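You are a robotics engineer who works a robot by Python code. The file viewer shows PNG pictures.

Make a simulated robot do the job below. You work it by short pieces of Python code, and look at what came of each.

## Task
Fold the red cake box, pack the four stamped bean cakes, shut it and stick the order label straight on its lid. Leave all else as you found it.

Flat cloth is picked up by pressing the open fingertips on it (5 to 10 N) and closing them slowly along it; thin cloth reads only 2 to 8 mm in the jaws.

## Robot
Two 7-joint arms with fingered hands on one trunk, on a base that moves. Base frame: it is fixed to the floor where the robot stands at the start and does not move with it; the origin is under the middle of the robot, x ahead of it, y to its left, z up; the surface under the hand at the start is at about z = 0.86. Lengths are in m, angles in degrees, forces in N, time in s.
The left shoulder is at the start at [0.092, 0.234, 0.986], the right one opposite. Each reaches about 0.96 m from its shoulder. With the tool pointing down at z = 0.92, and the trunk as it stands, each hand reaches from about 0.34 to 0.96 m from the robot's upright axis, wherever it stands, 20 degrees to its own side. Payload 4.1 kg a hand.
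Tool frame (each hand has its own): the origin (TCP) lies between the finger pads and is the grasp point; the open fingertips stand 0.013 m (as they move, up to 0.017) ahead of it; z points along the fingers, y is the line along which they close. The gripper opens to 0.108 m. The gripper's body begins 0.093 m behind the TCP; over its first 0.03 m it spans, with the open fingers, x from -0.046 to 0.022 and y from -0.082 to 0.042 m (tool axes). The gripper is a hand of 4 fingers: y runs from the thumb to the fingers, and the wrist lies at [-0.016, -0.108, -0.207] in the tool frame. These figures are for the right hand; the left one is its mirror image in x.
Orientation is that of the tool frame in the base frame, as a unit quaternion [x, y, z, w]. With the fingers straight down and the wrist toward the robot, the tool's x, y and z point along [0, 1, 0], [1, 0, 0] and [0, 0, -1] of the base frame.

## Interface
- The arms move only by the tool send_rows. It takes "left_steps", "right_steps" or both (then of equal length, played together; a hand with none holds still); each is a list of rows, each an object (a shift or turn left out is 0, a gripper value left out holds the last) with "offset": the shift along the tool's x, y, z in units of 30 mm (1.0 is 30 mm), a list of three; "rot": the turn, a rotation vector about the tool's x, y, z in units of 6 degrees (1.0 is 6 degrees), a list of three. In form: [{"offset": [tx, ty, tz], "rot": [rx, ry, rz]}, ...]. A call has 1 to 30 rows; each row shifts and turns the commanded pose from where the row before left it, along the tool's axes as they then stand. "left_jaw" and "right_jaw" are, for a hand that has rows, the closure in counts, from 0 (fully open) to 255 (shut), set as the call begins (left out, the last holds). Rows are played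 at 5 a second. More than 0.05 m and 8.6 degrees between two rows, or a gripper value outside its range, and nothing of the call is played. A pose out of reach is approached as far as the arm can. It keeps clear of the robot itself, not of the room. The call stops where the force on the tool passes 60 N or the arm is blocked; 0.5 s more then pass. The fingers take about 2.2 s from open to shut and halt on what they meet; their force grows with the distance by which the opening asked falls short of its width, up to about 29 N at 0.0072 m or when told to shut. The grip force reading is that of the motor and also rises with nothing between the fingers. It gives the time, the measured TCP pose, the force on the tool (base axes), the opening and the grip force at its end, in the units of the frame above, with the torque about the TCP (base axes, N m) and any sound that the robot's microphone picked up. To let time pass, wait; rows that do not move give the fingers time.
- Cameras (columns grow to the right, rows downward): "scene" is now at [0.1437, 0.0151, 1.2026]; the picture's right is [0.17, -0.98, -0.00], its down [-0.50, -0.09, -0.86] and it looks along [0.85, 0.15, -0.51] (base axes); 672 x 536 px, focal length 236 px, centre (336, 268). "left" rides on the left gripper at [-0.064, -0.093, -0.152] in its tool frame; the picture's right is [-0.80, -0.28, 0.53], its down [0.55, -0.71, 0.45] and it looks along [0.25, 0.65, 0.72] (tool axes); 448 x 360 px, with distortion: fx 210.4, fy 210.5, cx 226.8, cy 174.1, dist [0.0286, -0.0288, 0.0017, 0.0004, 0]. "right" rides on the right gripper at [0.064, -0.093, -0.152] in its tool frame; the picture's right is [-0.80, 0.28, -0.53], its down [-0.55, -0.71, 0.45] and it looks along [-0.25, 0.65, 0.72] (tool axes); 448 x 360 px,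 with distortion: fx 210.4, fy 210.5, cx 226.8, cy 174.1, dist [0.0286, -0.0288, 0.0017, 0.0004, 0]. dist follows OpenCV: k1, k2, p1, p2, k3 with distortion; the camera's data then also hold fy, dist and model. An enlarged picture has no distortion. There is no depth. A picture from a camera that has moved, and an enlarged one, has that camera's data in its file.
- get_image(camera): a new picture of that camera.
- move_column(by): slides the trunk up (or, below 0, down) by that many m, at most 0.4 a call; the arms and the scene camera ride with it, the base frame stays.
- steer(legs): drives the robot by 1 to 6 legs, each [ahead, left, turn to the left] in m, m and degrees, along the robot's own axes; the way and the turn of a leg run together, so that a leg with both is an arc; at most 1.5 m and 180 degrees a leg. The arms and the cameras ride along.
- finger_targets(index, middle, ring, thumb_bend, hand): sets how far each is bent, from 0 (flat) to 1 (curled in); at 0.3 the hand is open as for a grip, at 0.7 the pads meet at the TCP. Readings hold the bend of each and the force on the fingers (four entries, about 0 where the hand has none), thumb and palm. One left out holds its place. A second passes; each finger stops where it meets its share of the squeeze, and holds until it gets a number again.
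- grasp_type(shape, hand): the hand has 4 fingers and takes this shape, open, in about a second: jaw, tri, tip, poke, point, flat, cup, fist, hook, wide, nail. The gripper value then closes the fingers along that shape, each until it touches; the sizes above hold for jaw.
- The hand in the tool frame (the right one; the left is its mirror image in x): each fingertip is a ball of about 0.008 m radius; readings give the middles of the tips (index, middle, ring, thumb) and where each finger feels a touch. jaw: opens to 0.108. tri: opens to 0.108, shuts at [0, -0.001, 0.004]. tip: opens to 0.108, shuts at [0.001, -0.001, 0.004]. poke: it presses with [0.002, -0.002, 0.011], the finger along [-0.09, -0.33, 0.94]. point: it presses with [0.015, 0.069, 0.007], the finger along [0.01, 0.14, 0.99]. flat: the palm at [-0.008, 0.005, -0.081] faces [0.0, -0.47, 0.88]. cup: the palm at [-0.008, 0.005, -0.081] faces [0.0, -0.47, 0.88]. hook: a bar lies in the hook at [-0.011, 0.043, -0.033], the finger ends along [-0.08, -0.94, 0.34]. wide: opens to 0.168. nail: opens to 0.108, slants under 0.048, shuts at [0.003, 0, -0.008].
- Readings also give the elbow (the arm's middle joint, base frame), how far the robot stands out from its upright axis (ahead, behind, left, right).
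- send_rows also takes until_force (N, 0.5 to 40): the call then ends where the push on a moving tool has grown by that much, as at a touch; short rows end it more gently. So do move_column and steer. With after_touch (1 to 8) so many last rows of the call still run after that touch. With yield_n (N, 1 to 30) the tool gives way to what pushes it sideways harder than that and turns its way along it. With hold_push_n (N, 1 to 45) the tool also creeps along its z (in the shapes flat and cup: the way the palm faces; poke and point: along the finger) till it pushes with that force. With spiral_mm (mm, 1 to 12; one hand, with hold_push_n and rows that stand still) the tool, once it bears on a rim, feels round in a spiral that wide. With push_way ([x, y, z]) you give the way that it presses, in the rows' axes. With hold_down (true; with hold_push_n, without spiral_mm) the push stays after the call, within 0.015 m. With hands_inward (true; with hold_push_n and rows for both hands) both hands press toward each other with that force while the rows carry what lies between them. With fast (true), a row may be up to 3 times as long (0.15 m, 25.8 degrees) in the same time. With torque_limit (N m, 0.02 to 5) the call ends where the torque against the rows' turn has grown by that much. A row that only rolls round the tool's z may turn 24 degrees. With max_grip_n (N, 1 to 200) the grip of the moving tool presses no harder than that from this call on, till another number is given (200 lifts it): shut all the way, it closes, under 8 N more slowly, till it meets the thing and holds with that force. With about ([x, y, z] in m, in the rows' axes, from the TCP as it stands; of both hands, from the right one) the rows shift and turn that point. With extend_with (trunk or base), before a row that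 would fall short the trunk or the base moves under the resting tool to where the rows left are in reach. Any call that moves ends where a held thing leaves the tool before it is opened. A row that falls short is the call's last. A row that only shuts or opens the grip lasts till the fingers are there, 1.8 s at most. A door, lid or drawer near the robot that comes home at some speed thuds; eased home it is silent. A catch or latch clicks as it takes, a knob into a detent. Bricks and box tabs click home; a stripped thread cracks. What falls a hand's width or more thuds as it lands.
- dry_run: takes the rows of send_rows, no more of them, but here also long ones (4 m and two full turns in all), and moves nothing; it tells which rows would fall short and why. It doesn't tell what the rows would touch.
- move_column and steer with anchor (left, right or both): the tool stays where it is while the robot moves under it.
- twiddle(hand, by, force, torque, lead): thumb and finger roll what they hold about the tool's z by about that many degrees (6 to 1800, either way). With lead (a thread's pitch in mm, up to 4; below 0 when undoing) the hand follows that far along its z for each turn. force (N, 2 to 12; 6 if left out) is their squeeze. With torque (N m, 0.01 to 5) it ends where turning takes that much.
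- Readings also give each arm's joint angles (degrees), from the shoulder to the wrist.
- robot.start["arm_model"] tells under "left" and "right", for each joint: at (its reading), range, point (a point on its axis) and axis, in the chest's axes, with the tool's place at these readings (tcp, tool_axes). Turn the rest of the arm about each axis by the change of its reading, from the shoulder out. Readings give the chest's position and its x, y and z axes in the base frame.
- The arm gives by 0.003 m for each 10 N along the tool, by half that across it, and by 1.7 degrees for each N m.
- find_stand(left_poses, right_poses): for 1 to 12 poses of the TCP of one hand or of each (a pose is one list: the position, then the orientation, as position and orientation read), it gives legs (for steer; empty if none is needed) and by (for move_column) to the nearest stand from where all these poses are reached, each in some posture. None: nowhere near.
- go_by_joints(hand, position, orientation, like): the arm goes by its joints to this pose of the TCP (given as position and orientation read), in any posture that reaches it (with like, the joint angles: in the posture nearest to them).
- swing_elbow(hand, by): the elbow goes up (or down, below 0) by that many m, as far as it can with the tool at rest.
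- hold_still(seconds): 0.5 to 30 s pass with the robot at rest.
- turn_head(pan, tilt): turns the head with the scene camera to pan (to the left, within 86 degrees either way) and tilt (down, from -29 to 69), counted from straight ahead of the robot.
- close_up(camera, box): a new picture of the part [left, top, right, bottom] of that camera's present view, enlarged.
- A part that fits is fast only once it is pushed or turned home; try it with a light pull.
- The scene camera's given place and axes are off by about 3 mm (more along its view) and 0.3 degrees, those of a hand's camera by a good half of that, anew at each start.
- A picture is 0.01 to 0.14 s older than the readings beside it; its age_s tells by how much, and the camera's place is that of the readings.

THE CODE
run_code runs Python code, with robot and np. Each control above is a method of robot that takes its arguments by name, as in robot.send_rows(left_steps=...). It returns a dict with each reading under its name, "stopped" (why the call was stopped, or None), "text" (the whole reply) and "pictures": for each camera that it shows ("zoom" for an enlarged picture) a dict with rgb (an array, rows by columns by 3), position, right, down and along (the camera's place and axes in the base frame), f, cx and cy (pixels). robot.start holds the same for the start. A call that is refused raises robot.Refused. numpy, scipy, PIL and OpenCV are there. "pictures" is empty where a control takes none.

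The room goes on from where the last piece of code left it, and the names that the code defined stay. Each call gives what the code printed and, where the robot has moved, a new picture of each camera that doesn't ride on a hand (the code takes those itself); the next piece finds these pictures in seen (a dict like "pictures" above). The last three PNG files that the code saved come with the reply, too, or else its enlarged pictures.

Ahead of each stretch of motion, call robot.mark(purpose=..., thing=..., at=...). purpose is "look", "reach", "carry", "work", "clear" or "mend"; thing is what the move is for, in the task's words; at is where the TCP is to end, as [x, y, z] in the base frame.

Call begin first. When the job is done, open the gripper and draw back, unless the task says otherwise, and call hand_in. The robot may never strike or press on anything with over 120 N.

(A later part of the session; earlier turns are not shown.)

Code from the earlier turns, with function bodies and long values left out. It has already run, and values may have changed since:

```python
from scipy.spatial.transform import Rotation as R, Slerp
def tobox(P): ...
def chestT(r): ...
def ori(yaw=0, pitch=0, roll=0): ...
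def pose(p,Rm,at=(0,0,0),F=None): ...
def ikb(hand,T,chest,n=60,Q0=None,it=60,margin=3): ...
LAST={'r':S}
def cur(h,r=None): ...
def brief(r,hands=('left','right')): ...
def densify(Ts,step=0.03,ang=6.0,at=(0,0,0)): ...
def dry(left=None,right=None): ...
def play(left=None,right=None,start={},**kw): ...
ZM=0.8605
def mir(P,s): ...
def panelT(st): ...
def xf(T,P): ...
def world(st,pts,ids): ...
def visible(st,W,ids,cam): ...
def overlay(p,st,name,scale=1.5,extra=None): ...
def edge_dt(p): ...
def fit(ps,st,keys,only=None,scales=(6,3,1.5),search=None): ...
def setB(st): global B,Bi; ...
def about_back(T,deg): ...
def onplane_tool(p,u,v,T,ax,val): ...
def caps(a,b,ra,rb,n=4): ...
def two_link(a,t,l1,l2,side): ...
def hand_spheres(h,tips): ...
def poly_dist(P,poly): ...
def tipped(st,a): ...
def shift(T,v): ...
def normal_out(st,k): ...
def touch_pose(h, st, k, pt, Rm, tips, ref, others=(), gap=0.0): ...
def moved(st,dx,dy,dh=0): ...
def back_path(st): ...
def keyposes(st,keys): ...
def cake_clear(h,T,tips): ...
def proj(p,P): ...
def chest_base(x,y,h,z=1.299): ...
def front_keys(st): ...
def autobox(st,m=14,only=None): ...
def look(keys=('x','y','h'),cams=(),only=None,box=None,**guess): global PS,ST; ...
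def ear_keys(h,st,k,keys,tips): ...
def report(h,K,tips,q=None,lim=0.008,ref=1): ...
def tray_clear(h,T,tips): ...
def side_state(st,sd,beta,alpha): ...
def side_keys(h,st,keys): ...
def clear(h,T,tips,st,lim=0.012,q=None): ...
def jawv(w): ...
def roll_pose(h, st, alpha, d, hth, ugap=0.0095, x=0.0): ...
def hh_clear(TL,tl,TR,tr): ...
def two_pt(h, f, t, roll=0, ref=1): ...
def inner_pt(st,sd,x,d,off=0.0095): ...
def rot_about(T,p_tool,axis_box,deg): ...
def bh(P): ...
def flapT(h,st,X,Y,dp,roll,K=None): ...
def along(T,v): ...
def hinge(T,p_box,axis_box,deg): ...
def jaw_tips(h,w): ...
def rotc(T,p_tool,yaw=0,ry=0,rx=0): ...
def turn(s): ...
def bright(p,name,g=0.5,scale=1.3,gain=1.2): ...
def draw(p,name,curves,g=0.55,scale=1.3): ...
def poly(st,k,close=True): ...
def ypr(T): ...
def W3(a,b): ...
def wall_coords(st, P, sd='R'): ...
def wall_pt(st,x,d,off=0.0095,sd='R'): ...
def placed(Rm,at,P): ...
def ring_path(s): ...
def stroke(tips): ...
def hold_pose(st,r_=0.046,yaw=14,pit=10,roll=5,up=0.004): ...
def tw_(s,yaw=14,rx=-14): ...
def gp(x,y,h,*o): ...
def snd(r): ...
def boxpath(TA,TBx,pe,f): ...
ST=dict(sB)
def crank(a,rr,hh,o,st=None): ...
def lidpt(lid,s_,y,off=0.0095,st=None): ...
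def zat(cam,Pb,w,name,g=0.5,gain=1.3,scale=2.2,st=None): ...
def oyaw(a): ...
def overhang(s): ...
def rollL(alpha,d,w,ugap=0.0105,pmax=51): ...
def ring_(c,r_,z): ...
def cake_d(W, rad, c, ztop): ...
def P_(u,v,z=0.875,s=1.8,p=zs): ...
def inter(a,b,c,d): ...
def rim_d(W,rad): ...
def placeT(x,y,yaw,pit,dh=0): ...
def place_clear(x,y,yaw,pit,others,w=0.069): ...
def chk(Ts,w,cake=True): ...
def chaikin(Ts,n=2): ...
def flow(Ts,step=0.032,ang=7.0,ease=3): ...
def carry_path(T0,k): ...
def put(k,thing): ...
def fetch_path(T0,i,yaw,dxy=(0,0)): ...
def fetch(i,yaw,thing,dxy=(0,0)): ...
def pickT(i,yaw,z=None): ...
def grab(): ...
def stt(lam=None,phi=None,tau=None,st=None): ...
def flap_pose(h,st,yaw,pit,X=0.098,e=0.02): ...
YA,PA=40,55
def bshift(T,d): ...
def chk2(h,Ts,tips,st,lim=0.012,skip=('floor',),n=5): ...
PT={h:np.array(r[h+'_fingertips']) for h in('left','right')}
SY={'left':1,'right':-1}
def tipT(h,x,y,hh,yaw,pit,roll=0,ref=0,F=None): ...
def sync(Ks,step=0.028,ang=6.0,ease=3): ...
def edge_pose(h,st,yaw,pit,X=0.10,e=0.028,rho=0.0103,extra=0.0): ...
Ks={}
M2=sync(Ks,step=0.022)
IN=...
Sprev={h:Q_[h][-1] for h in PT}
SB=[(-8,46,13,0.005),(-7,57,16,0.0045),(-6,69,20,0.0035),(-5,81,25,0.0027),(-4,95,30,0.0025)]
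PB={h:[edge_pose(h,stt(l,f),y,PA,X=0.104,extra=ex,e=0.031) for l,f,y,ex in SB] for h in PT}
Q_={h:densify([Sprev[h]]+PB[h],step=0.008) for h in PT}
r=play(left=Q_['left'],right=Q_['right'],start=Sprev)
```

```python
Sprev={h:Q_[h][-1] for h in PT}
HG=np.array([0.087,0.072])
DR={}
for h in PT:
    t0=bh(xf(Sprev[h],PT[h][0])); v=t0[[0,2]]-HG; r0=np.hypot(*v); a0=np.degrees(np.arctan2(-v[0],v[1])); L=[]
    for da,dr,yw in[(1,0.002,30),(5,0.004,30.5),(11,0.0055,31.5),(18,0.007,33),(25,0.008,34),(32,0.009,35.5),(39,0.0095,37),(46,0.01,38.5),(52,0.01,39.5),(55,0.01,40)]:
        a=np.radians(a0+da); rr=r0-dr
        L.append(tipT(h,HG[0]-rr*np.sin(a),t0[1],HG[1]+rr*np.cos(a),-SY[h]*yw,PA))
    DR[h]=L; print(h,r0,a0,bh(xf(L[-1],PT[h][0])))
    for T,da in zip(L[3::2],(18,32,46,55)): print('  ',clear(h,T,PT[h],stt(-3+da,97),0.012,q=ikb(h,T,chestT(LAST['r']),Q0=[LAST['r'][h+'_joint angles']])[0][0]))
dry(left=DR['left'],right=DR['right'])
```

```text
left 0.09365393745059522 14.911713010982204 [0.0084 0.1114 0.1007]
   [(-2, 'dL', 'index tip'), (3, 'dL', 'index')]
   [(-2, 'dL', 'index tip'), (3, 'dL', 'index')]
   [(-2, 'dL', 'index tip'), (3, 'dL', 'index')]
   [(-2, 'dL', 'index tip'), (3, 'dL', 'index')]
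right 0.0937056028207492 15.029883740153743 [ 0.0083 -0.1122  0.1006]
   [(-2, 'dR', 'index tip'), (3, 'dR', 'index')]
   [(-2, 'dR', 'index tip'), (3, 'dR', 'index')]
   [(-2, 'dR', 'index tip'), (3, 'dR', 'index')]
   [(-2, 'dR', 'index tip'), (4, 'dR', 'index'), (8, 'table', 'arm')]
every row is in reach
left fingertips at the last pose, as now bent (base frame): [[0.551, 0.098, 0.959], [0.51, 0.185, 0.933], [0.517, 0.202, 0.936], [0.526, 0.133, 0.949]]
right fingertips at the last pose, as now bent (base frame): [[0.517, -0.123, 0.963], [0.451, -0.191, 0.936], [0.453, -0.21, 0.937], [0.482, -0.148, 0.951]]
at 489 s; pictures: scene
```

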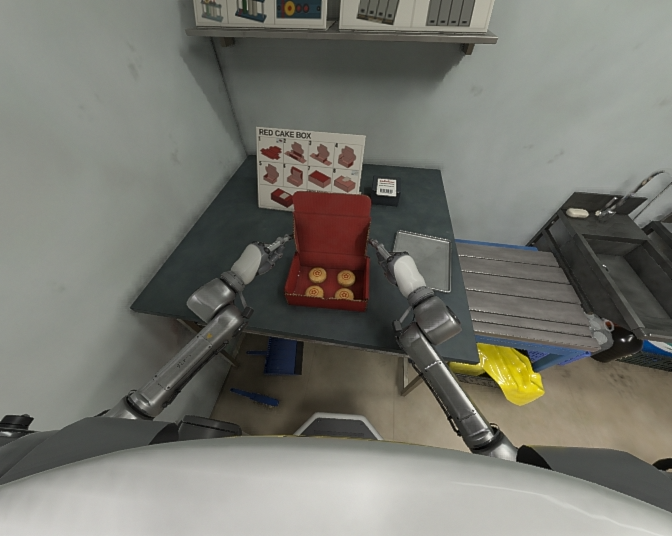

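```python
for h in PT:
    t0=bh(xf(Sprev[h],PT[h][0])); v=t0[[0,2]]-HG; r0=np.hypot(*v); a0=np.degrees(np.arctan2(-v[0],v[1])); L=[]
    for da,dr,yw in[(1,0.002,30),(5,0.004,30.5),(11,0.0055,31.5),(18,0.007,33),(25,0.008,34),(32,0.009,35.5),(39,0.0095,37),(46,0.01,38.5),(52,0.01,39.5),(55,0.01,40)]:
        a=np.radians(a0+da); rr=r0-dr
        L.append(tipT(h,HG[0]-rr*np.sin(a),t0[1],HG[1]+rr*np.cos(a),-SY[h]*yw,PA-10*da/55))
    DR[h]=L
    print(clear(h,L[-1],PT[h],stt(52,97),0.02,q=ikb(h,L[-1],chestT(LAST['r']),Q0=[LAST['r'][h+'_joint angles']])[0][0]))
robot.mark(purpose='work',thing='lid of the red cake box',at=DR['right'][-1][:3,3].tolist())
r=play(left=DR['left'],right=DR['right'],start=Sprev,until_force=12); brief(r); print(snd(r))
look(keys=('x','y','h','lid','dL','dR'),cams=('left','right'),lid=55); print(ST)
```

```text
[(-2, 'dL', 'index tip'), (2, 'dL', 'index'), (17, 'iL', 'index tip'), (17, 'lid', 'index'), (17, 'lid', 'index tip'), (17, 'sL', 'index tip'), (18, 'oL', 'index tip')]
[(-2, 'dR', 'index tip'), (3, 'dR', 'index'), (17, 'iR', 'index tip'), (17, 'lid', 'index'), (17, 'lid', 'index tip'), (17, 'sR', 'index tip'), (18, 'oR', 'index tip')]
t 493.3 stopped: None
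left tcp(box) [-0.0201  0.1551  0.9126] F(box) [-0.7  0.4  0.4] w 0.1039 ff [0.0, 0.0, 0.0, 0.0, 0.1, 0.0] q [ -2.  51. -36. 114.  12.   3.  25.] elb [-0.48  0.45  1.04]
   tips(box) [[0.0055, 0.1137, 0.9596], [-0.0501, 0.1945, 0.9496], [-0.045, 0.2114, 0.9535], [-0.0247, 0.144, 0.9566]]
right tcp(box) [-0.0181 -0.1532  0.9129] F(box) [-1.   0.7  0.3] w 0.1035 ff [0.1, 0.1, 0.0, 0.1, 0.0, 0.1] q [ -5.  33. -38. 116. -14. -11.  37.] elb [-0.46 -0.51  0.97]
   tips(box) [[0.0087, -0.1112, 0.9604], [-0.0492, -0.1909, 0.9502], [-0.0437, -0.2087, 0.9523], [-0.0232, -0.1424, 0.9577]]
   > left joints allow a turn about the tool's z of: [250.0, -80.0]
   > right joints allow a turn about the tool's z of: [50.0, -300.0]
[]
fit {'x': 0.5255, 'y': -0.011, 'h': -8.8, 'lid': 58.4, 'dL': 104.6, 'dR': 85.7} inl 0.49
{'x': 0.5254840808284681, 'y': -0.011008643621609278, 'h': -8.782666917986493, 'z': 0.8605, 'rx': 0, 'ry': 0, 'F': 88.15005645587999, 'K': 82.34586668208834, 'lid': 58.42017495956947, 'tuck': 0, 'eFL': 90, 'eKL': 90, 'dL': 104.57548558450463, 'oL': 90, 'sL': 88, 'iL': 92, 'eFR': 90, 'eKR': 90, 'dR': 85.70663685839773, 'oR': 90, 'sR': 88, 'iR': 92}
at 493 s; pictures: scene, a.png, b.png, c.png
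```

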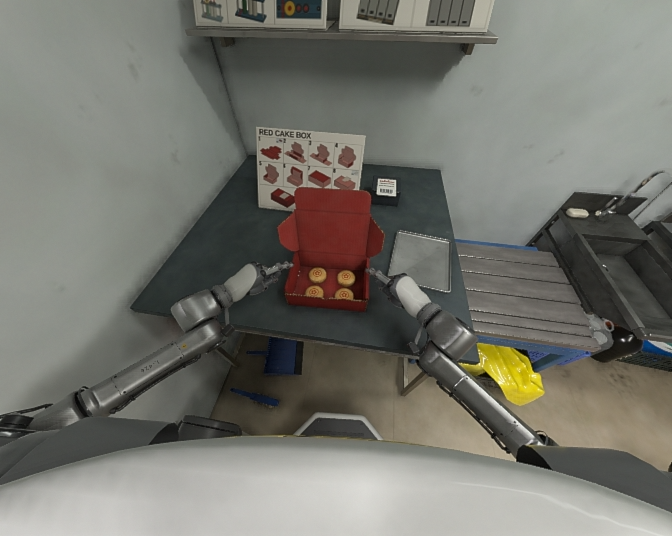

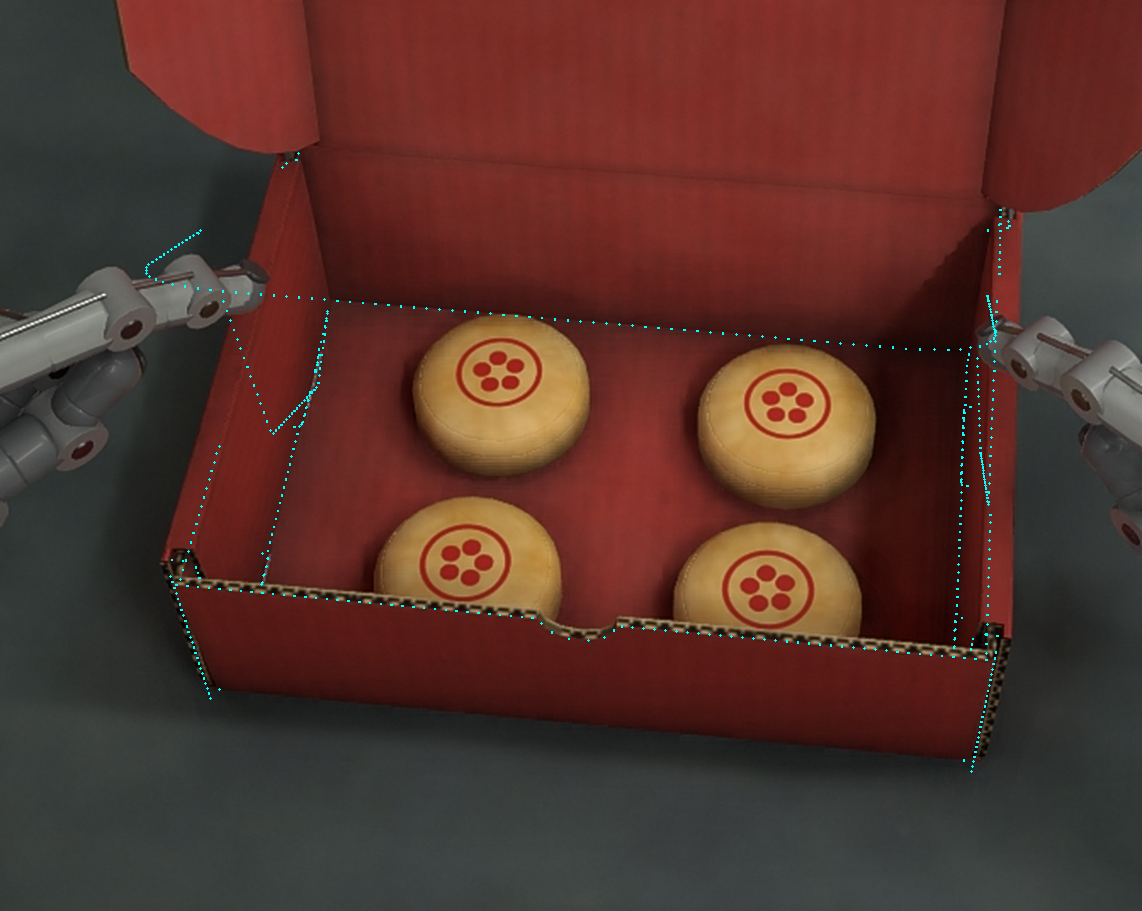

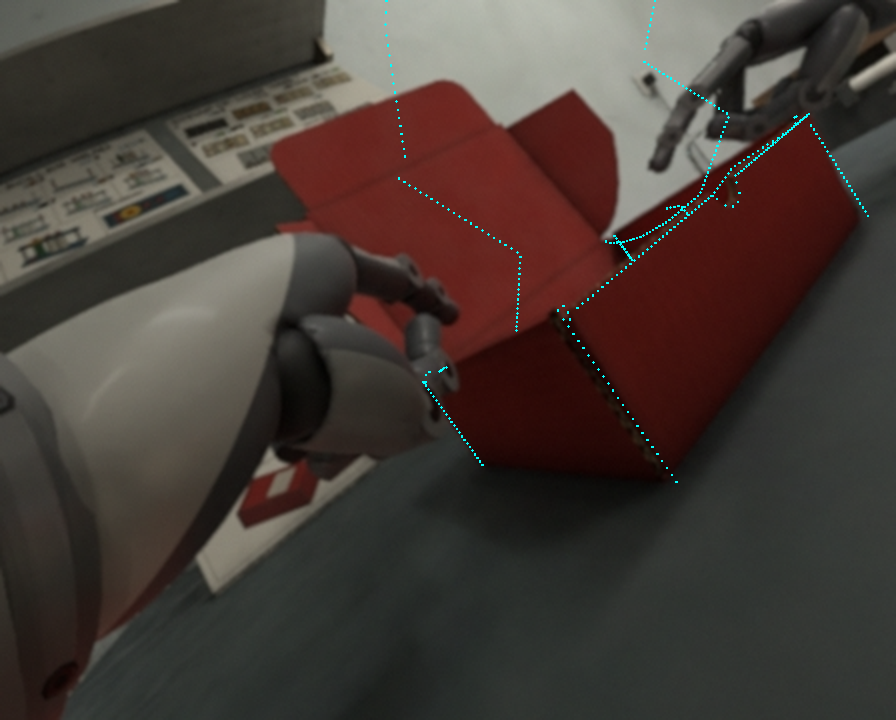

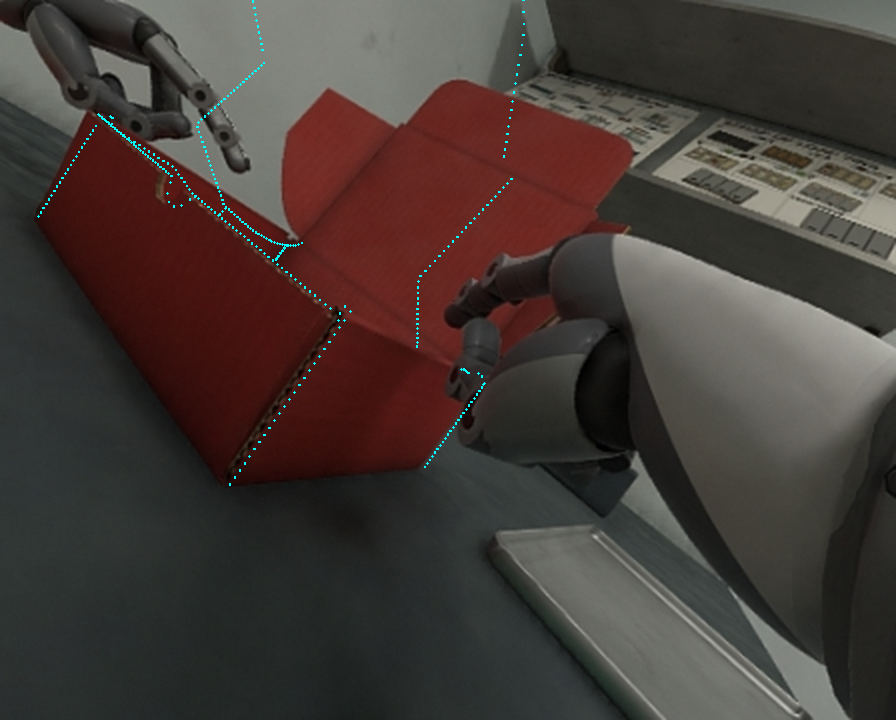

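```python
look(keys=('x','y','h','lid','dL','dR','K','tuck'),cams=('left','right'),lid=0,dL=48,dR=48); print(ST)
```

```text
fit {'x': 0.5248, 'y': -0.0108, 'h': -8.7, 'lid': -3.2, 'dL': 52.1, 'dR': 51.6, 'K': 83.7, 'tuck': 0.5} inl 0.75
{'x': 0.5248369804088124, 'y': -0.010813876286165725, 'h': -8.66068058181655, 'z': 0.8605, 'rx': 0, 'ry': 0, 'F': 88.15005645587999, 'K': 83.6880477128165, 'lid': -3.1515232129109263, 'tuck': 0.4922157162951574, 'eFL': 90, 'eKL': 90, 'dL': 52.1253183700771, 'oL': 90, 'sL': 88, 'iL': 92, 'eFR': 90, 'eKR': 90, 'dR': 51.556734834953474, 'oR': 90, 'sR': 88, 'iR': 92}
at 493 s; pictures: a.png, b.png, c.png
```

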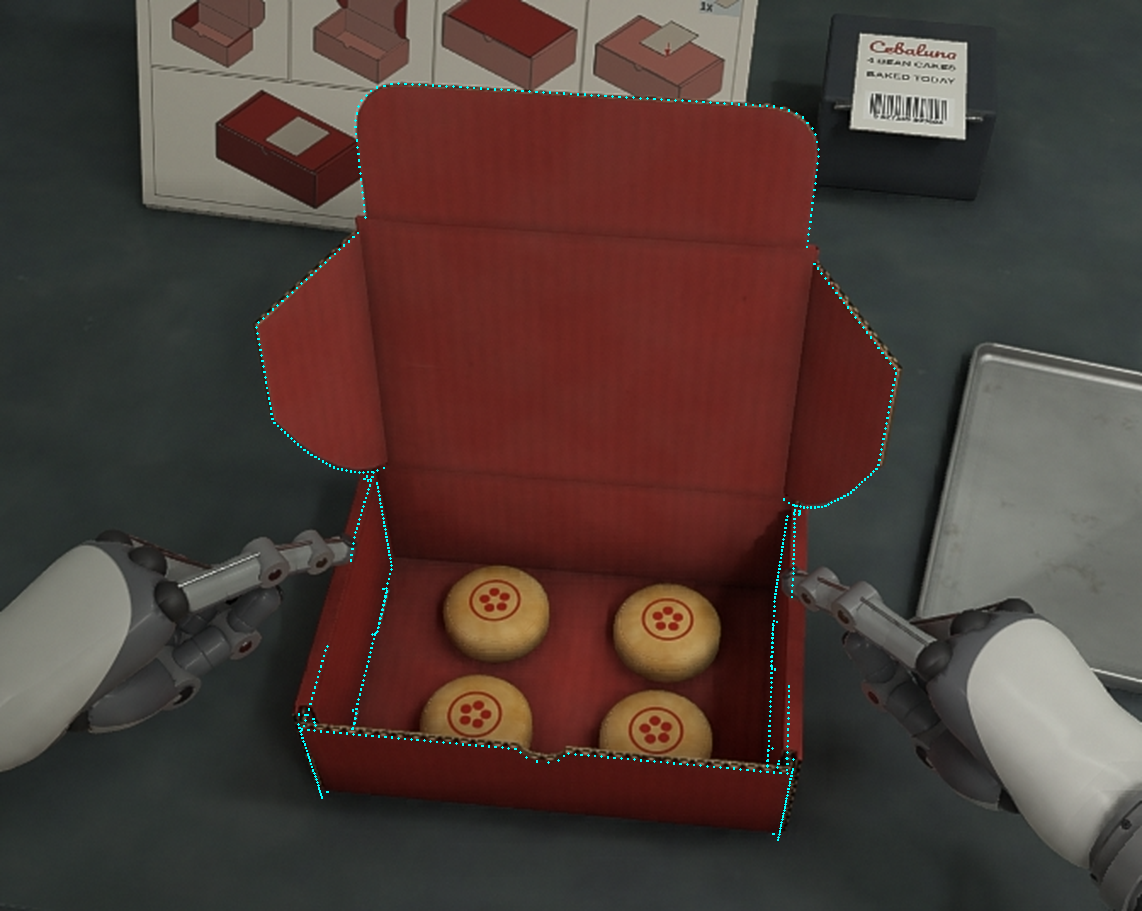

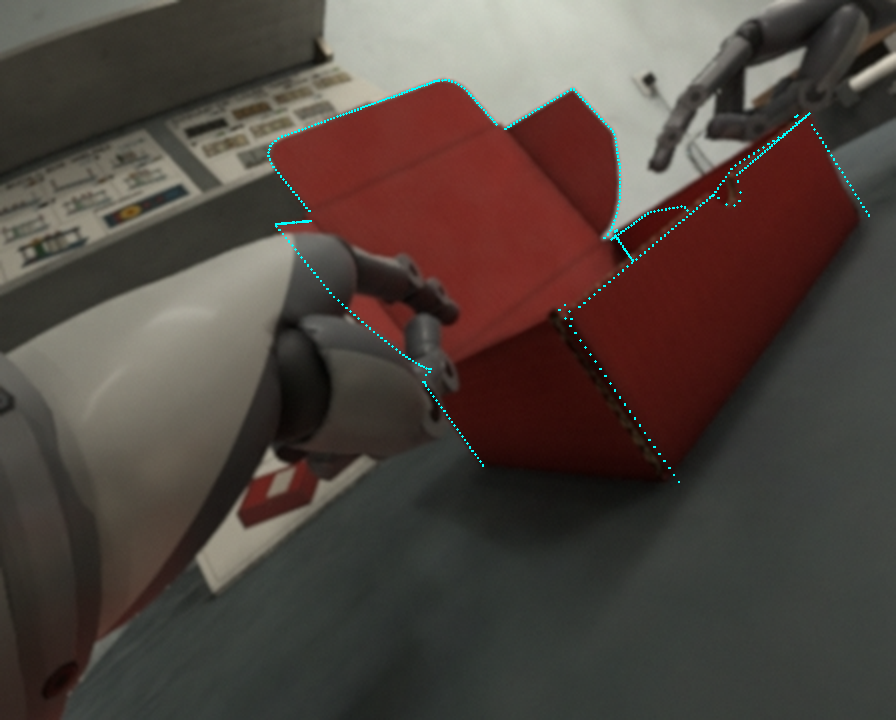

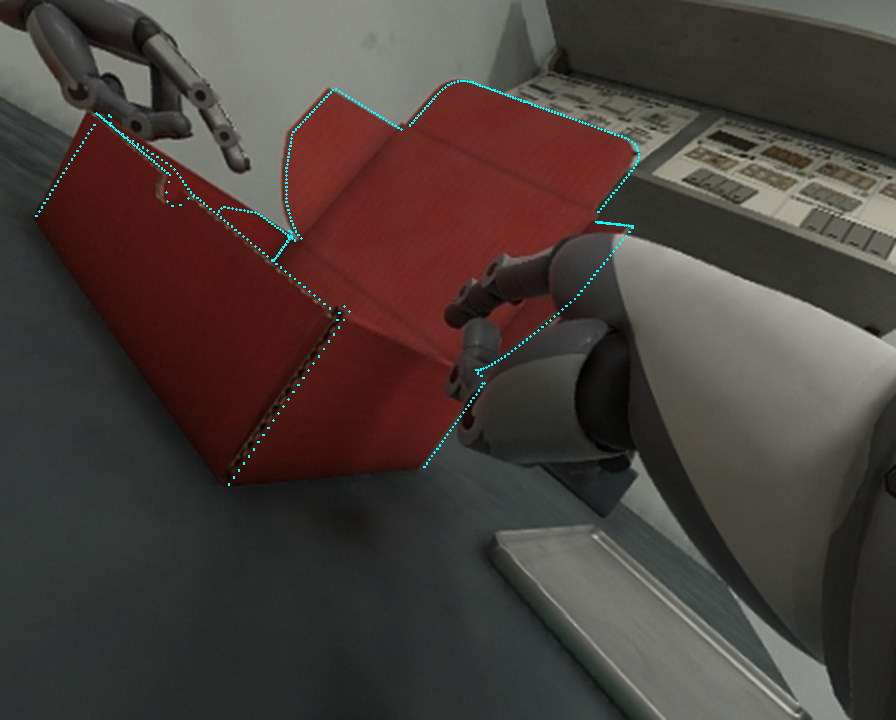

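```python
r=LAST['r']; PT={h:np.array(r[h+'_fingertips']) for h in('left','right')}; print(PT)
def oriF(h,yaw,pit,sup):
    # inward heading `yaw`, pitch, then supination about the index finger's own axis
    sy=SY[h]; ax=np.array([0,0.14,0.99]); ax/=np.linalg.norm(ax)
    return ori(-sy*yaw,pit)@R.from_rotvec(ax*np.radians(-sy*sup)).as_matrix()
def tipF(h,x,y,hh,yaw,pit,sup): return pose((x,y,ZM+hh),oriF(h,yaw,pit,sup),at=PT[h][0])
for yaw,pit,sup in((30,55,0),(18,58,0),(18,58,15),(22,58,25),(28,58,35),(35,58,45)):
    h='right'; Rm=oriF(h,yaw,pit,sup); n=Rm.T@np.array([np.sin(np.radians(5)),np.cos(np.radians(5)),0])
    s=stt(-8,95); t=bh(xf(panelT(s)['dR'],[0.15+0.108,-(0.1075+0.02),-0.0095])); T=tipF(h,*t,yaw,pit,sup)
    Q,el=ikb(h,T,chestT(r),Q0=[r[h+'_joint angles']],it=60)
    print(yaw,pit,sup,'n',n.round(2),'nail',round(float(n@[0.003,0.0058,0.0056]),4),'thumb',bh(xf(T,PT[h][3])),'tip',t,clear(h,T,PT[h],s,0.012),Q.round(),tobox(el).round(2) if len(Q) else None)
```

```text
{'left': array([[-0.015 ,  0.066 , -0.0008],
       [ 0.0109, -0.0082, -0.0603],
       [ 0.0271, -0.0105, -0.068 ],
       [-0.0113,  0.0336, -0.0287]]), 'right': array([[ 0.0149,  0.0672,  0.    ],
       [-0.0093, -0.0075, -0.0603],
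       [-0.0266, -0.0111, -0.0668],
       [ 0.0113,  0.0339, -0.0296]])}
30 55 0 n [0.82 0.33 0.47] nail 0.007 thumb [ 0.0438 -0.14    0.1721] tip [ 0.0795 -0.1152  0.1824] [(0, 'dR', 'index tip'), (5, 'dR', 'index')] [[ -0.  20. -30. 114. -19. -13.  35.]] [-0.43 -0.42  0.94]
18 58 0 n [0.92 0.21 0.33] nail 0.0058 thumb [ 0.04   -0.1318  0.1698] tip [ 0.0795 -0.1152  0.1824] [(0, 'dR', 'index tip'), (3, 'dR', 'index')] [[ -7.   1. -24. 111. -32. -11.  29.]] [-0.48 -0.3   0.92]
18 58 15 n [ 0.93 -0.03  0.37] nail 0.0046 thumb [ 0.0376 -0.1246  0.1699] tip [ 0.0795 -0.1152  0.1824] [(0, 'dR', 'index tip'), (3, 'dR', 'index')] [[-12. -13. -21. 110. -34. -10.  32.]] [-0.51 -0.22  0.93]
22 58 25 n [ 0.89 -0.15  0.44] nail 0.0043 thumb [ 0.037  -0.1228  0.1709] tip [ 0.0795 -0.1152  0.1824] [(0, 'dR', 'index tip'), (4, 'dR', 'index'), (10, 'dR', 'thumb'), (11, 'dR', 'thumb tip')] [[-12. -15. -21. 111. -31. -12.  35.]] [-0.51 -0.2   0.94]
28 58 35 n [ 0.81 -0.23  0.53] nail 0.0041 thumb [ 0.0365 -0.1227  0.1727] tip [ 0.0795 -0.1152  0.1824] [(0, 'dR', 'index tip'), (4, 'dR', 'index'), (9, 'dR', 'thumb'), (11, 'dR', 'thumb tip')] [[-12. -13. -22. 114. -25. -17.  40.]] [-0.51 -0.22  0.93]
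35 58 45 n [ 0.73 -0.27  0.63] nail 0.0041 thumb [ 0.0362 -0.1237  0.1752] tip [ 0.0795 -0.1152  0.1824] [(0, 'dR', 'index tip'), (5, 'dR', 'index'), (11, 'dR', 'thumb')] [[-10.  -9. -24. 117. -19. -23.  46.]] [-0.5  -0.24  0.93]
at 493 s; pictures: none, as the robot has not moved
```

```python
G0=(25,56,20)
Ks={};SQ={}
for h in PT:
    sy=SY[h]; T0=cur(h); t0=bh(xf(T0,PT[h][0]))
    Ks[h]=[T0,tipF(h,0.004,sy*0.165,0.125,36,48,6),tipF(h,0.045,sy*0.192,0.175,28,54,16),tipF(h,0.076,sy*0.178,0.182,*G0),tipF(h,0.079,sy*0.155,0.183,*G0)]
    SQ[h]=densify([Ks[h][-1],tipF(h,0.082,sy*0.13,0.183,*G0),tipF(h,0.081,sy*0.1112,0.183,*G0)],step=0.007)
M3=sync(Ks,step=0.024,ease=2)
for h in PT: chk2(h,[cur(h)]+M3[h],PT[h],ST,0.015); print(len(M3[h]))
for T in SQ['right']:
    for f in range(50,110):
        c=clear('right',T,PT['right'],stt(-9,f),0.0)
        if not c: break
    print(bh(xf(T,PT['right'][0])),f,clear('right',T,PT['right'],stt(-9,f),0.004))
dry(left=M3['left']+SQ['left'],right=M3['right']+SQ['right'])
```

```text
left [((9, 'dL', 'index'), [0.042, 0.163, 0.127])] [ -6.  19. -15. 118.   6. -15.  29.]
9
right [((8, 'dR', 'index'), [0.041, -0.163, 0.126])] [ -9.   2. -22. 116. -23. -17.  39.]
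9
[ 0.0798 -0.1488  0.183 ] 50 [(1, 'dR', 'index')]
[ 0.0805 -0.1425  0.183 ] 55 [(0, 'dR', 'index')]
[ 0.0813 -0.1363  0.183 ] 60 [(0, 'dR', 'index'), (1, 'dR', 'thumb tip')]
[ 0.082 -0.13   0.183] 67 [(0, 'dR', 'thumb tip'), (2, 'dR', 'index'), (3, 'dR', 'index tip'), (3, 'dR', 'thumb')]
[ 0.0817 -0.1237  0.183 ] 73 [(0, 'dR', 'index tip'), (0, 'dR', 'thumb tip'), (1, 'dR', 'index'), (1, 'dR', 'thumb')]
[ 0.0813 -0.1175  0.183 ] 89 [(0, 'dR', 'index tip'), (3, 'dR', 'index')]
[ 0.081  -0.1112  0.183 ] 107 [(0, 'dR', 'index tip')]
every row is in reach
left fingertips at the last pose, as now bent (base frame): [[0.624, 0.087, 1.045], [0.547, 0.14, 1.011], [0.547, 0.158, 1.009], [0.586, 0.105, 1.034]]
right fingertips at the last pose, as now bent (base frame): [[0.588, -0.134, 1.043], [0.499, -0.162, 1.012], [0.493, -0.179, 1.007], [0.545, -0.14, 1.033]]
at 493 s; pictures: scene
```

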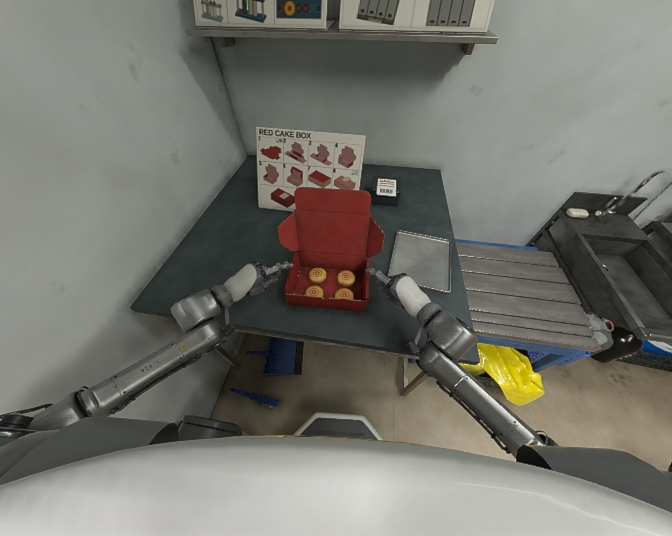

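```python
G1=(25,56,6)
for h in PT:
    sy=SY[h]; T0=cur(h)
    Ks[h]=[T0,tipF(h,0.004,sy*0.165,0.125,36,48,2),tipF(h,0.045,sy*0.192,0.175,28,54,5),tipF(h,0.076,sy*0.178,0.182,*G1),tipF(h,0.079,sy*0.155,0.183,*G1)]
    SQ[h]=densify([Ks[h][-1],tipF(h,0.082,sy*0.13,0.183,25,56,8),tipF(h,0.081,sy*0.1112,0.183,*G0)],step=0.007)
M3=sync(Ks,step=0.024,ease=2)
robot.mark(purpose='mend',thing='dust flaps of the red cake box',at=SQ['right'][-1][:3,3].tolist())
r=play(left=M3['left']+SQ['left'],right=M3['right']+SQ['right']); brief(r); print(r['left_fingertips'][0],r['right_fingertips'][0])
look(keys=('x','y','h','lid','dL','dR'),cams=('left','right'),dL=94,dR=94); print(ST)
```

```text
t 497.2 stopped: None
left tcp(box) [0.0449 0.12   0.988 ] F(box) [-0.9  2.5 -0.2] w 0.1039 ff [3.5, 0.0, 0.0, 0.0, 0.0, 0.1] q [ -6.  12. -17. 119.   2. -18.  26.] elb [-0.49  0.24  0.92]
   tips(box) [[0.0848, 0.1141, 1.0448], [-0.0019, 0.1529, 1.0114], [-0.005, 0.1706, 1.0087], [0.042, 0.1241, 1.0333]]
right tcp(box) [ 0.041  -0.121   0.9875] F(box) [ 1.2 -3.9  0.1] w 0.1035 ff [3.5, 0.0, 0.0, 0.0, 0.1, 0.0] q [ -9.  -4. -24. 114. -28. -17.  39.] elb [-0.49 -0.27  0.92]
   tips(box) [[0.08, -0.1145, 1.0447], [-0.0054, -0.1531, 1.0118], [-0.0078, -0.1712, 1.0071], [0.0377, -0.1257, 1.0335]]
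   > left_touch: [[-0.0189, 0.0718, 0.0045], -, -, -]
   > right_touch: [[0.0192, 0.0704, 0.0034], -, -, -]
   > left joints allow a turn about the tool's z of: [310.0, -20.0]
   > right joints allow a turn about the tool's z of: [0.0, -180.0]
[-0.0133, 0.0684, 0.0005] [0.0139, 0.0681, -0.0002]
fit {'x': 0.527, 'y': -0.0121, 'h': -8.6, 'lid': -3.4, 'dL': 92.4, 'dR': 93.3} inl 0.82
{'x': 0.5270198649563483, 'y': -0.012121135535086747, 'h': -8.632840050355048, 'z': 0.8605, 'rx': 0, 'ry': 0, 'F': 88.15005645587999, 'K': 83.6880477128165, 'lid': -3.408891576083249, 'tuck': 0.4922157162951574, 'eFL': 90, 'eKL': 90, 'dL': 92.43263225486824, 'oL': 90, 'sL': 88, 'iL': 92, 'eFR': 90, 'eKR': 90, 'dR': 93.33779220737816, 'oR': 90, 'sR': 88, 'iR': 92}
at 497 s; pictures: scene, a.png, b.png, c.png
```

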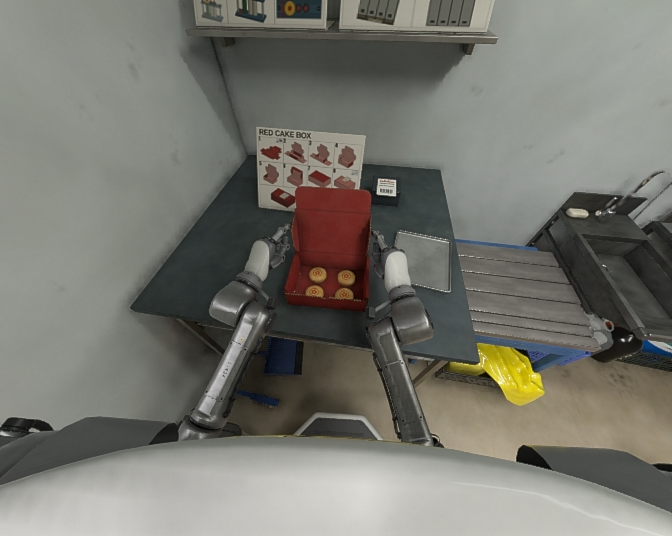

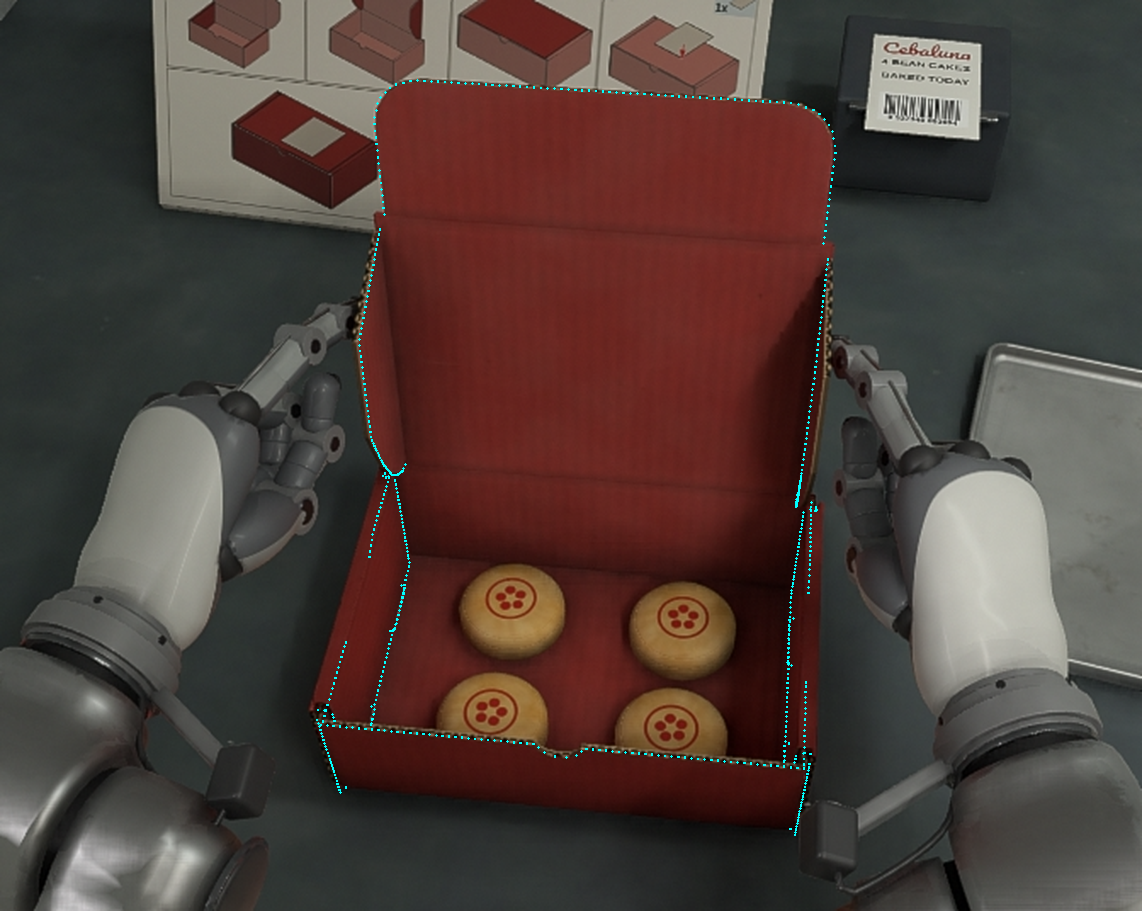

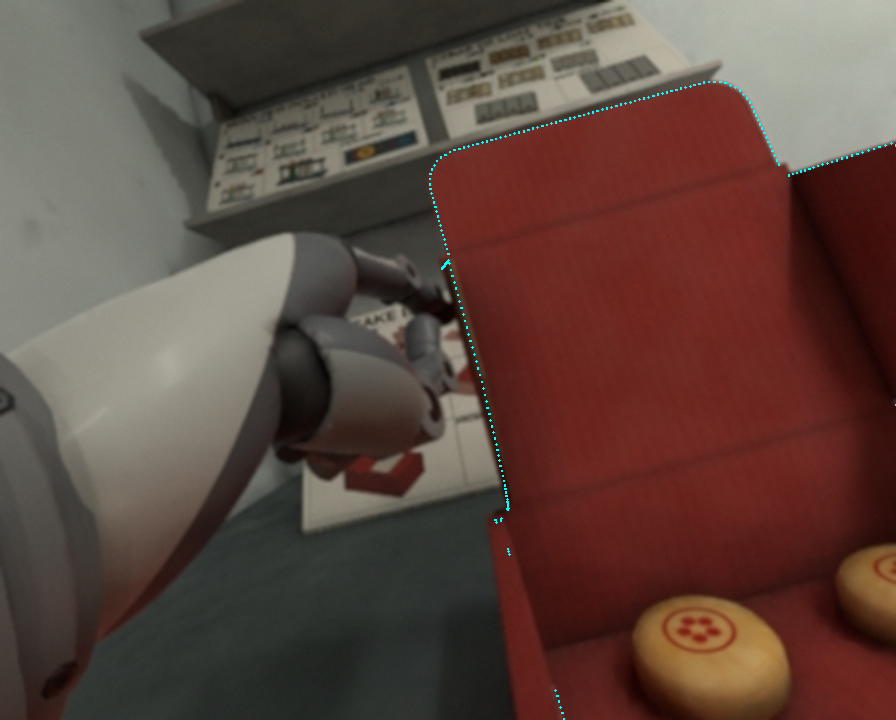

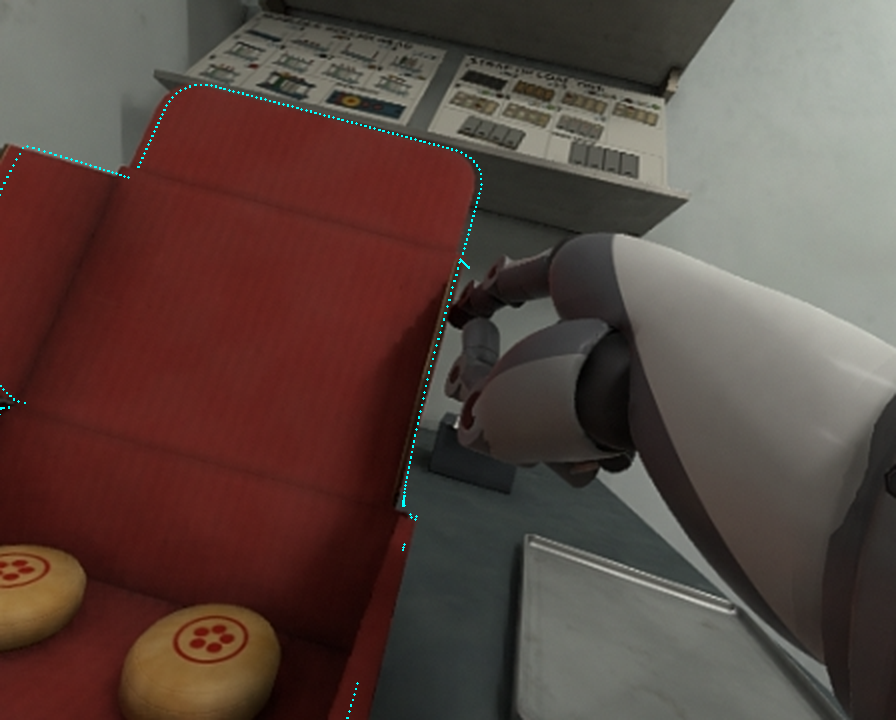

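```python
Sprev={h:SQ[h][-1] for h in PT}
HG=np.array([0.086,0.072])
def arc(h,T0,steps,Gf):
    t0=bh(xf(T0,PT[h][0])); v=t0[[0,2]]-HG; r0=np.hypot(*v); a0=np.degrees(np.arctan2(-v[0],v[1])); L=[]
    for da,dr,dy in steps:
        a=np.radians(a0+da); rr=r0-dr
        L.append(tipF(h,HG[0]-rr*np.sin(a),t0[1]-SY[h]*dy,HG[1]+rr*np.cos(a),*Gf(da)))
    return L
Gf=lambda da:(25+11*da/55,56-11*da/55,20+6*da/55)
DR={h:arc(h,Sprev[h],[(0,0.001,0.0016),(1.5,0.003,0.0018),(5,0.0045,0.0018),(9,0.005,0.0018),(13,0.0055,0.0018),(16,0.0055,0.0018)],Gf) for h in PT}
robot.mark(purpose='work',thing='lid of the red cake box',at=DR['right'][-1][:3,3].tolist())
r=play(left=DR['left'],right=DR['right'],start=Sprev); brief(r); print(r['left_fingertips'][0],r['right_fingertips'][0])
look(keys=('x','y','h','lid','dL','dR'),cams=('left','right'),lid=8); print(ST)
```

```text
t 498.9 stopped: None
left tcp(box) [0.0113 0.1179 0.9791] F(box) [0.5 2.9 0.7] w 0.0 ff [2.9, 0.0, 0.0, 0.1, 0.1, 0.0] q [ -9.  16. -19. 123.   4. -20.  27.] elb [-0.52  0.26  0.93]
   tips(box) [[0.0515, 0.1074, 1.0318], [-0.0327, 0.1529, 1.0047], [-0.0351, 0.1706, 1.0021], [0.0111, 0.1224, 1.0245]]
right tcp(box) [ 0.009  -0.1185  0.979 ] F(box) [ 1.2 -3.2  0.5] w 0.0001 ff [3.0, 0.0, 0.0, 0.1, 0.1, 0.1] q [-11.   2. -29. 118. -30. -21.  45.] elb [-0.51 -0.31  0.92]
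   tips(box) [[0.0504, -0.1083, 1.0329], [-0.0347, -0.1524, 1.006], [-0.0367, -0.1705, 1.0013], [0.0086, -0.1233, 1.0251]]
   > left_touch: [[-0.0203, 0.0716, 0.0069], -, -, -]
   > right_touch: [[0.0212, 0.073, 0.006], -, -, -]
   > left joints allow a turn about the tool's z of: [300.0, -20.0]
   > right joints allow a turn about the tool's z of: [10.0, -180.0]
[-0.0162, 0.0651, 0.0012] [0.0158, 0.0669, 0.0008]
fit {'x': 0.5254, 'y': -0.0123, 'h': -7.8, 'lid': 5.7, 'dL': 103.4, 'dR': 92.9} inl 0.74
{'x': 0.5253780555265255, 'y': -0.012302311598608175, 'h': -7.835497881970183, 'z': 0.8605, 'rx': 0, 'ry': 0, 'F': 88.15005645587999, 'K': 83.6880477128165, 'lid': 5.70939628536857, 'tuck': 0.4922157162951574, 'eFL': 90, 'eKL': 90, 'dL': 103.35630102922894, 'oL': 90, 'sL': 88, 'iL': 92, 'eFR': 90, 'eKR': 90, 'dR': 92.89796657525147, 'oR': 90, 'sR': 88, 'iR': 92}
at 499 s; pictures: scene, a.png, b.png, c.png
```

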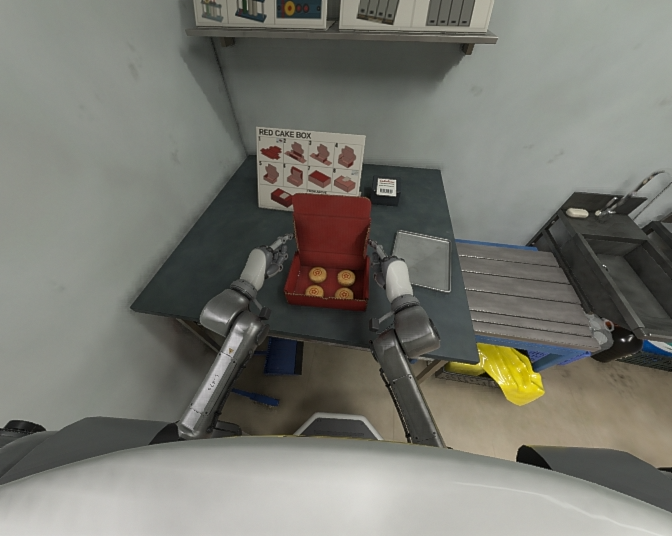

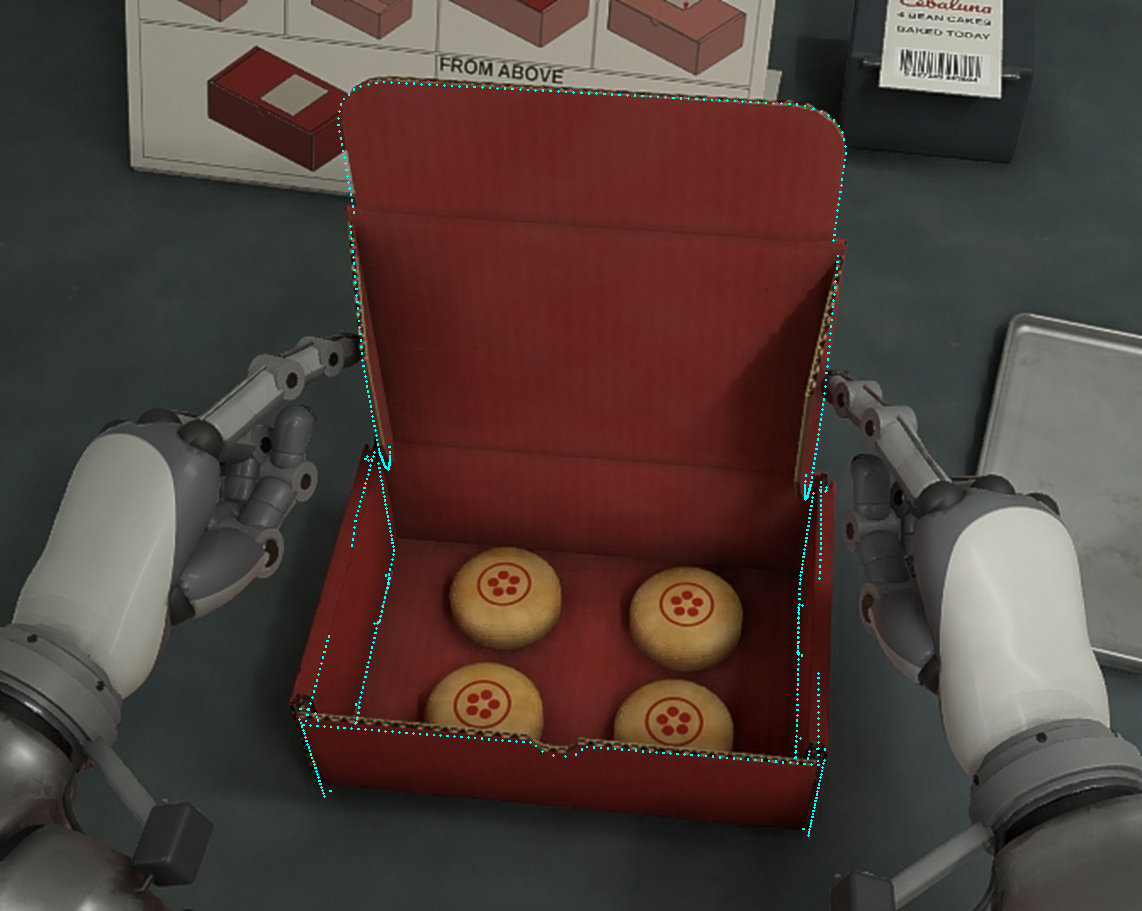

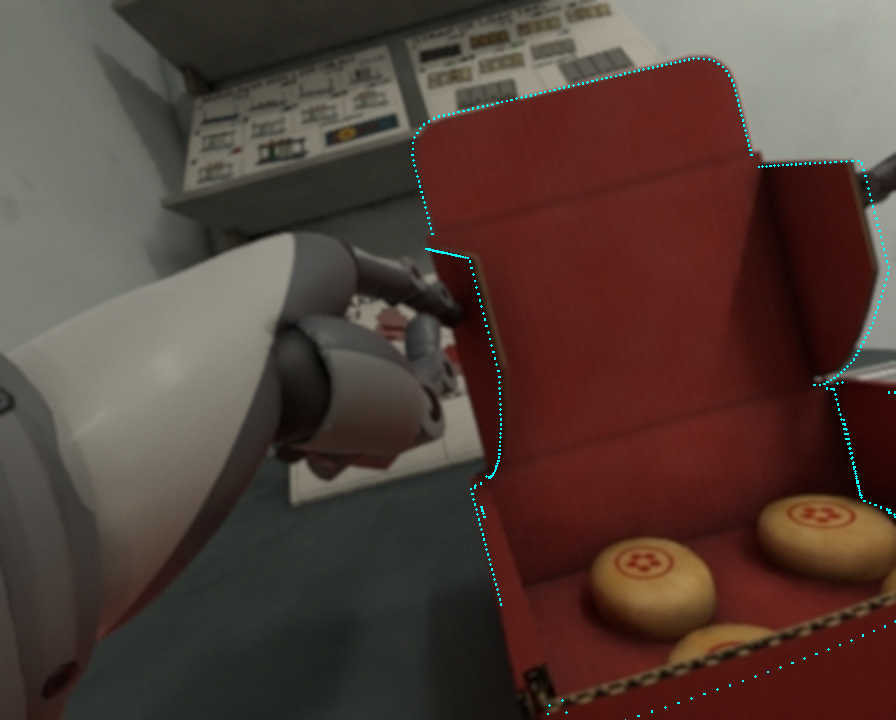

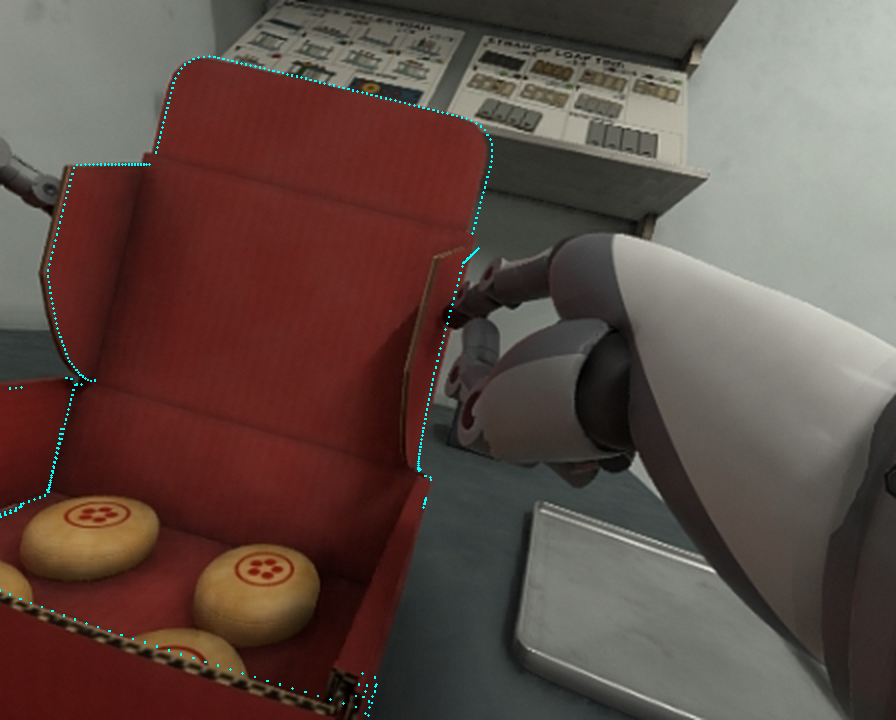

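```python
Sprev={h:DR[h][-1] for h in PT}
G2=(24,55,20)
Ks={h:[Sprev[h],tipF(h,0.058,SY[h]*0.125,0.176,27,54,20),tipF(h,0.072,SY[h]*0.147,0.188,25,55,20),tipF(h,0.094,SY[h]*0.142,0.195,*G2)] for h in PT}
M4=sync(Ks,step=0.012,ease=2)
for T in M4['right'][-3:]: print(clear('right',T,PT['right'],stt(-9,56),0.02))
robot.mark(purpose='mend',thing='dust flaps of the red cake box',at=M4['right'][-1][:3,3].tolist())
r=play(left=M4['left'],right=M4['right'],start=Sprev); brief(r); print(r['left_fingertips'][0],r['right_fingertips'][0])
look(keys=('x','y','h','lid','dL','dR','K'),cams=('left','right'),lid=-2,dL=57,dR=57,x=0.527,h=-8.5); print(ST)
for h,k in(('left','dL'),('right','dR')):
    t=xf(cur(h),np.array(r[h+'_fingertips'][0])); print(h,xf(np.linalg.inv(panelT(ST)['lid']),t).round(4))
```

```text
[(2, 'dR', 'index'), (7, 'dR', 'index tip'), (9, 'dR', 'thumb tip'), (14, 'dR', 'thumb')]
[(2, 'dR', 'thumb tip'), (5, 'dR', 'thumb'), (6, 'dR', 'index'), (12, 'dR', 'index tip')]
[(1, 'dR', 'thumb'), (1, 'dR', 'thumb tip'), (7, 'dR', 'index'), (13, 'dR', 'index tip')]
t 500.7 stopped: None
left tcp(box) [0.0584 0.1498 1.0011] F(box) [0.5 0.6 0.2] w 0.1037 ff [0.0, 0.0, 0.0, 0.0, 0.0, 0.0] q [ -4.  15. -15. 120.   4. -21.  27.] elb [-0.48  0.26  0.93]
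   tips(box) [[0.0979, 0.1415, 1.0561], [0.0117, 0.182, 1.0257], [0.0085, 0.1997, 1.0234], [0.0562, 0.1532, 1.0465]]
right tcp(box) [ 0.0549 -0.1498  0.9997] F(box) [-1.   0.4  0.6] w 0.0001 ff [0.0, 0.0, 0.0, 0.1, 0.0, 0.1] q [ -5.   4. -24. 116. -27. -22.  45.] elb [-0.47 -0.32  0.92]
   tips(box) [[0.0949, -0.1415, 1.0561], [0.0078, -0.1824, 1.0261], [0.0058, -0.1992, 1.021], [0.0523, -0.1537, 1.0459]]
   > left joints allow a turn about the tool's z of: [300.0, -20.0]
   > right joints allow a turn about the tool's z of: [10.0, -340.0]
[-0.0149, 0.0666, 0.0008] [0.0151, 0.068, 0.0003]
fit {'x': 0.5269, 'y': -0.0116, 'h': -8.6, 'lid': 3.6, 'dL': 54.3, 'dR': 53.7, 'K': 82.0} inl 0.83
{'x': 0.526921998860345, 'y': -0.011589034436313903, 'h': -8.642275257712793, 'z': 0.8605, 'rx': 0, 'ry': 0, 'F': 88.15005645587999, 'K': 82.00988389404499, 'lid': 3.5762883869350084, 'tuck': 0.4922157162951574, 'eFL': 90, 'eKL': 90, 'dL': 54.260962781830074, 'oL': 90, 'sL': 88, 'iL': 92, 'eFR': 90, 'eKR': 90, 'dR': 53.65463434272429, 'oR': 90, 'sR': 88, 'iR': 92}
left [0.2735 0.142  0.0022]
right [ 0.2736 -0.1411  0.0012]
at 501 s; pictures: scene, a.png, b.png, c.png
```

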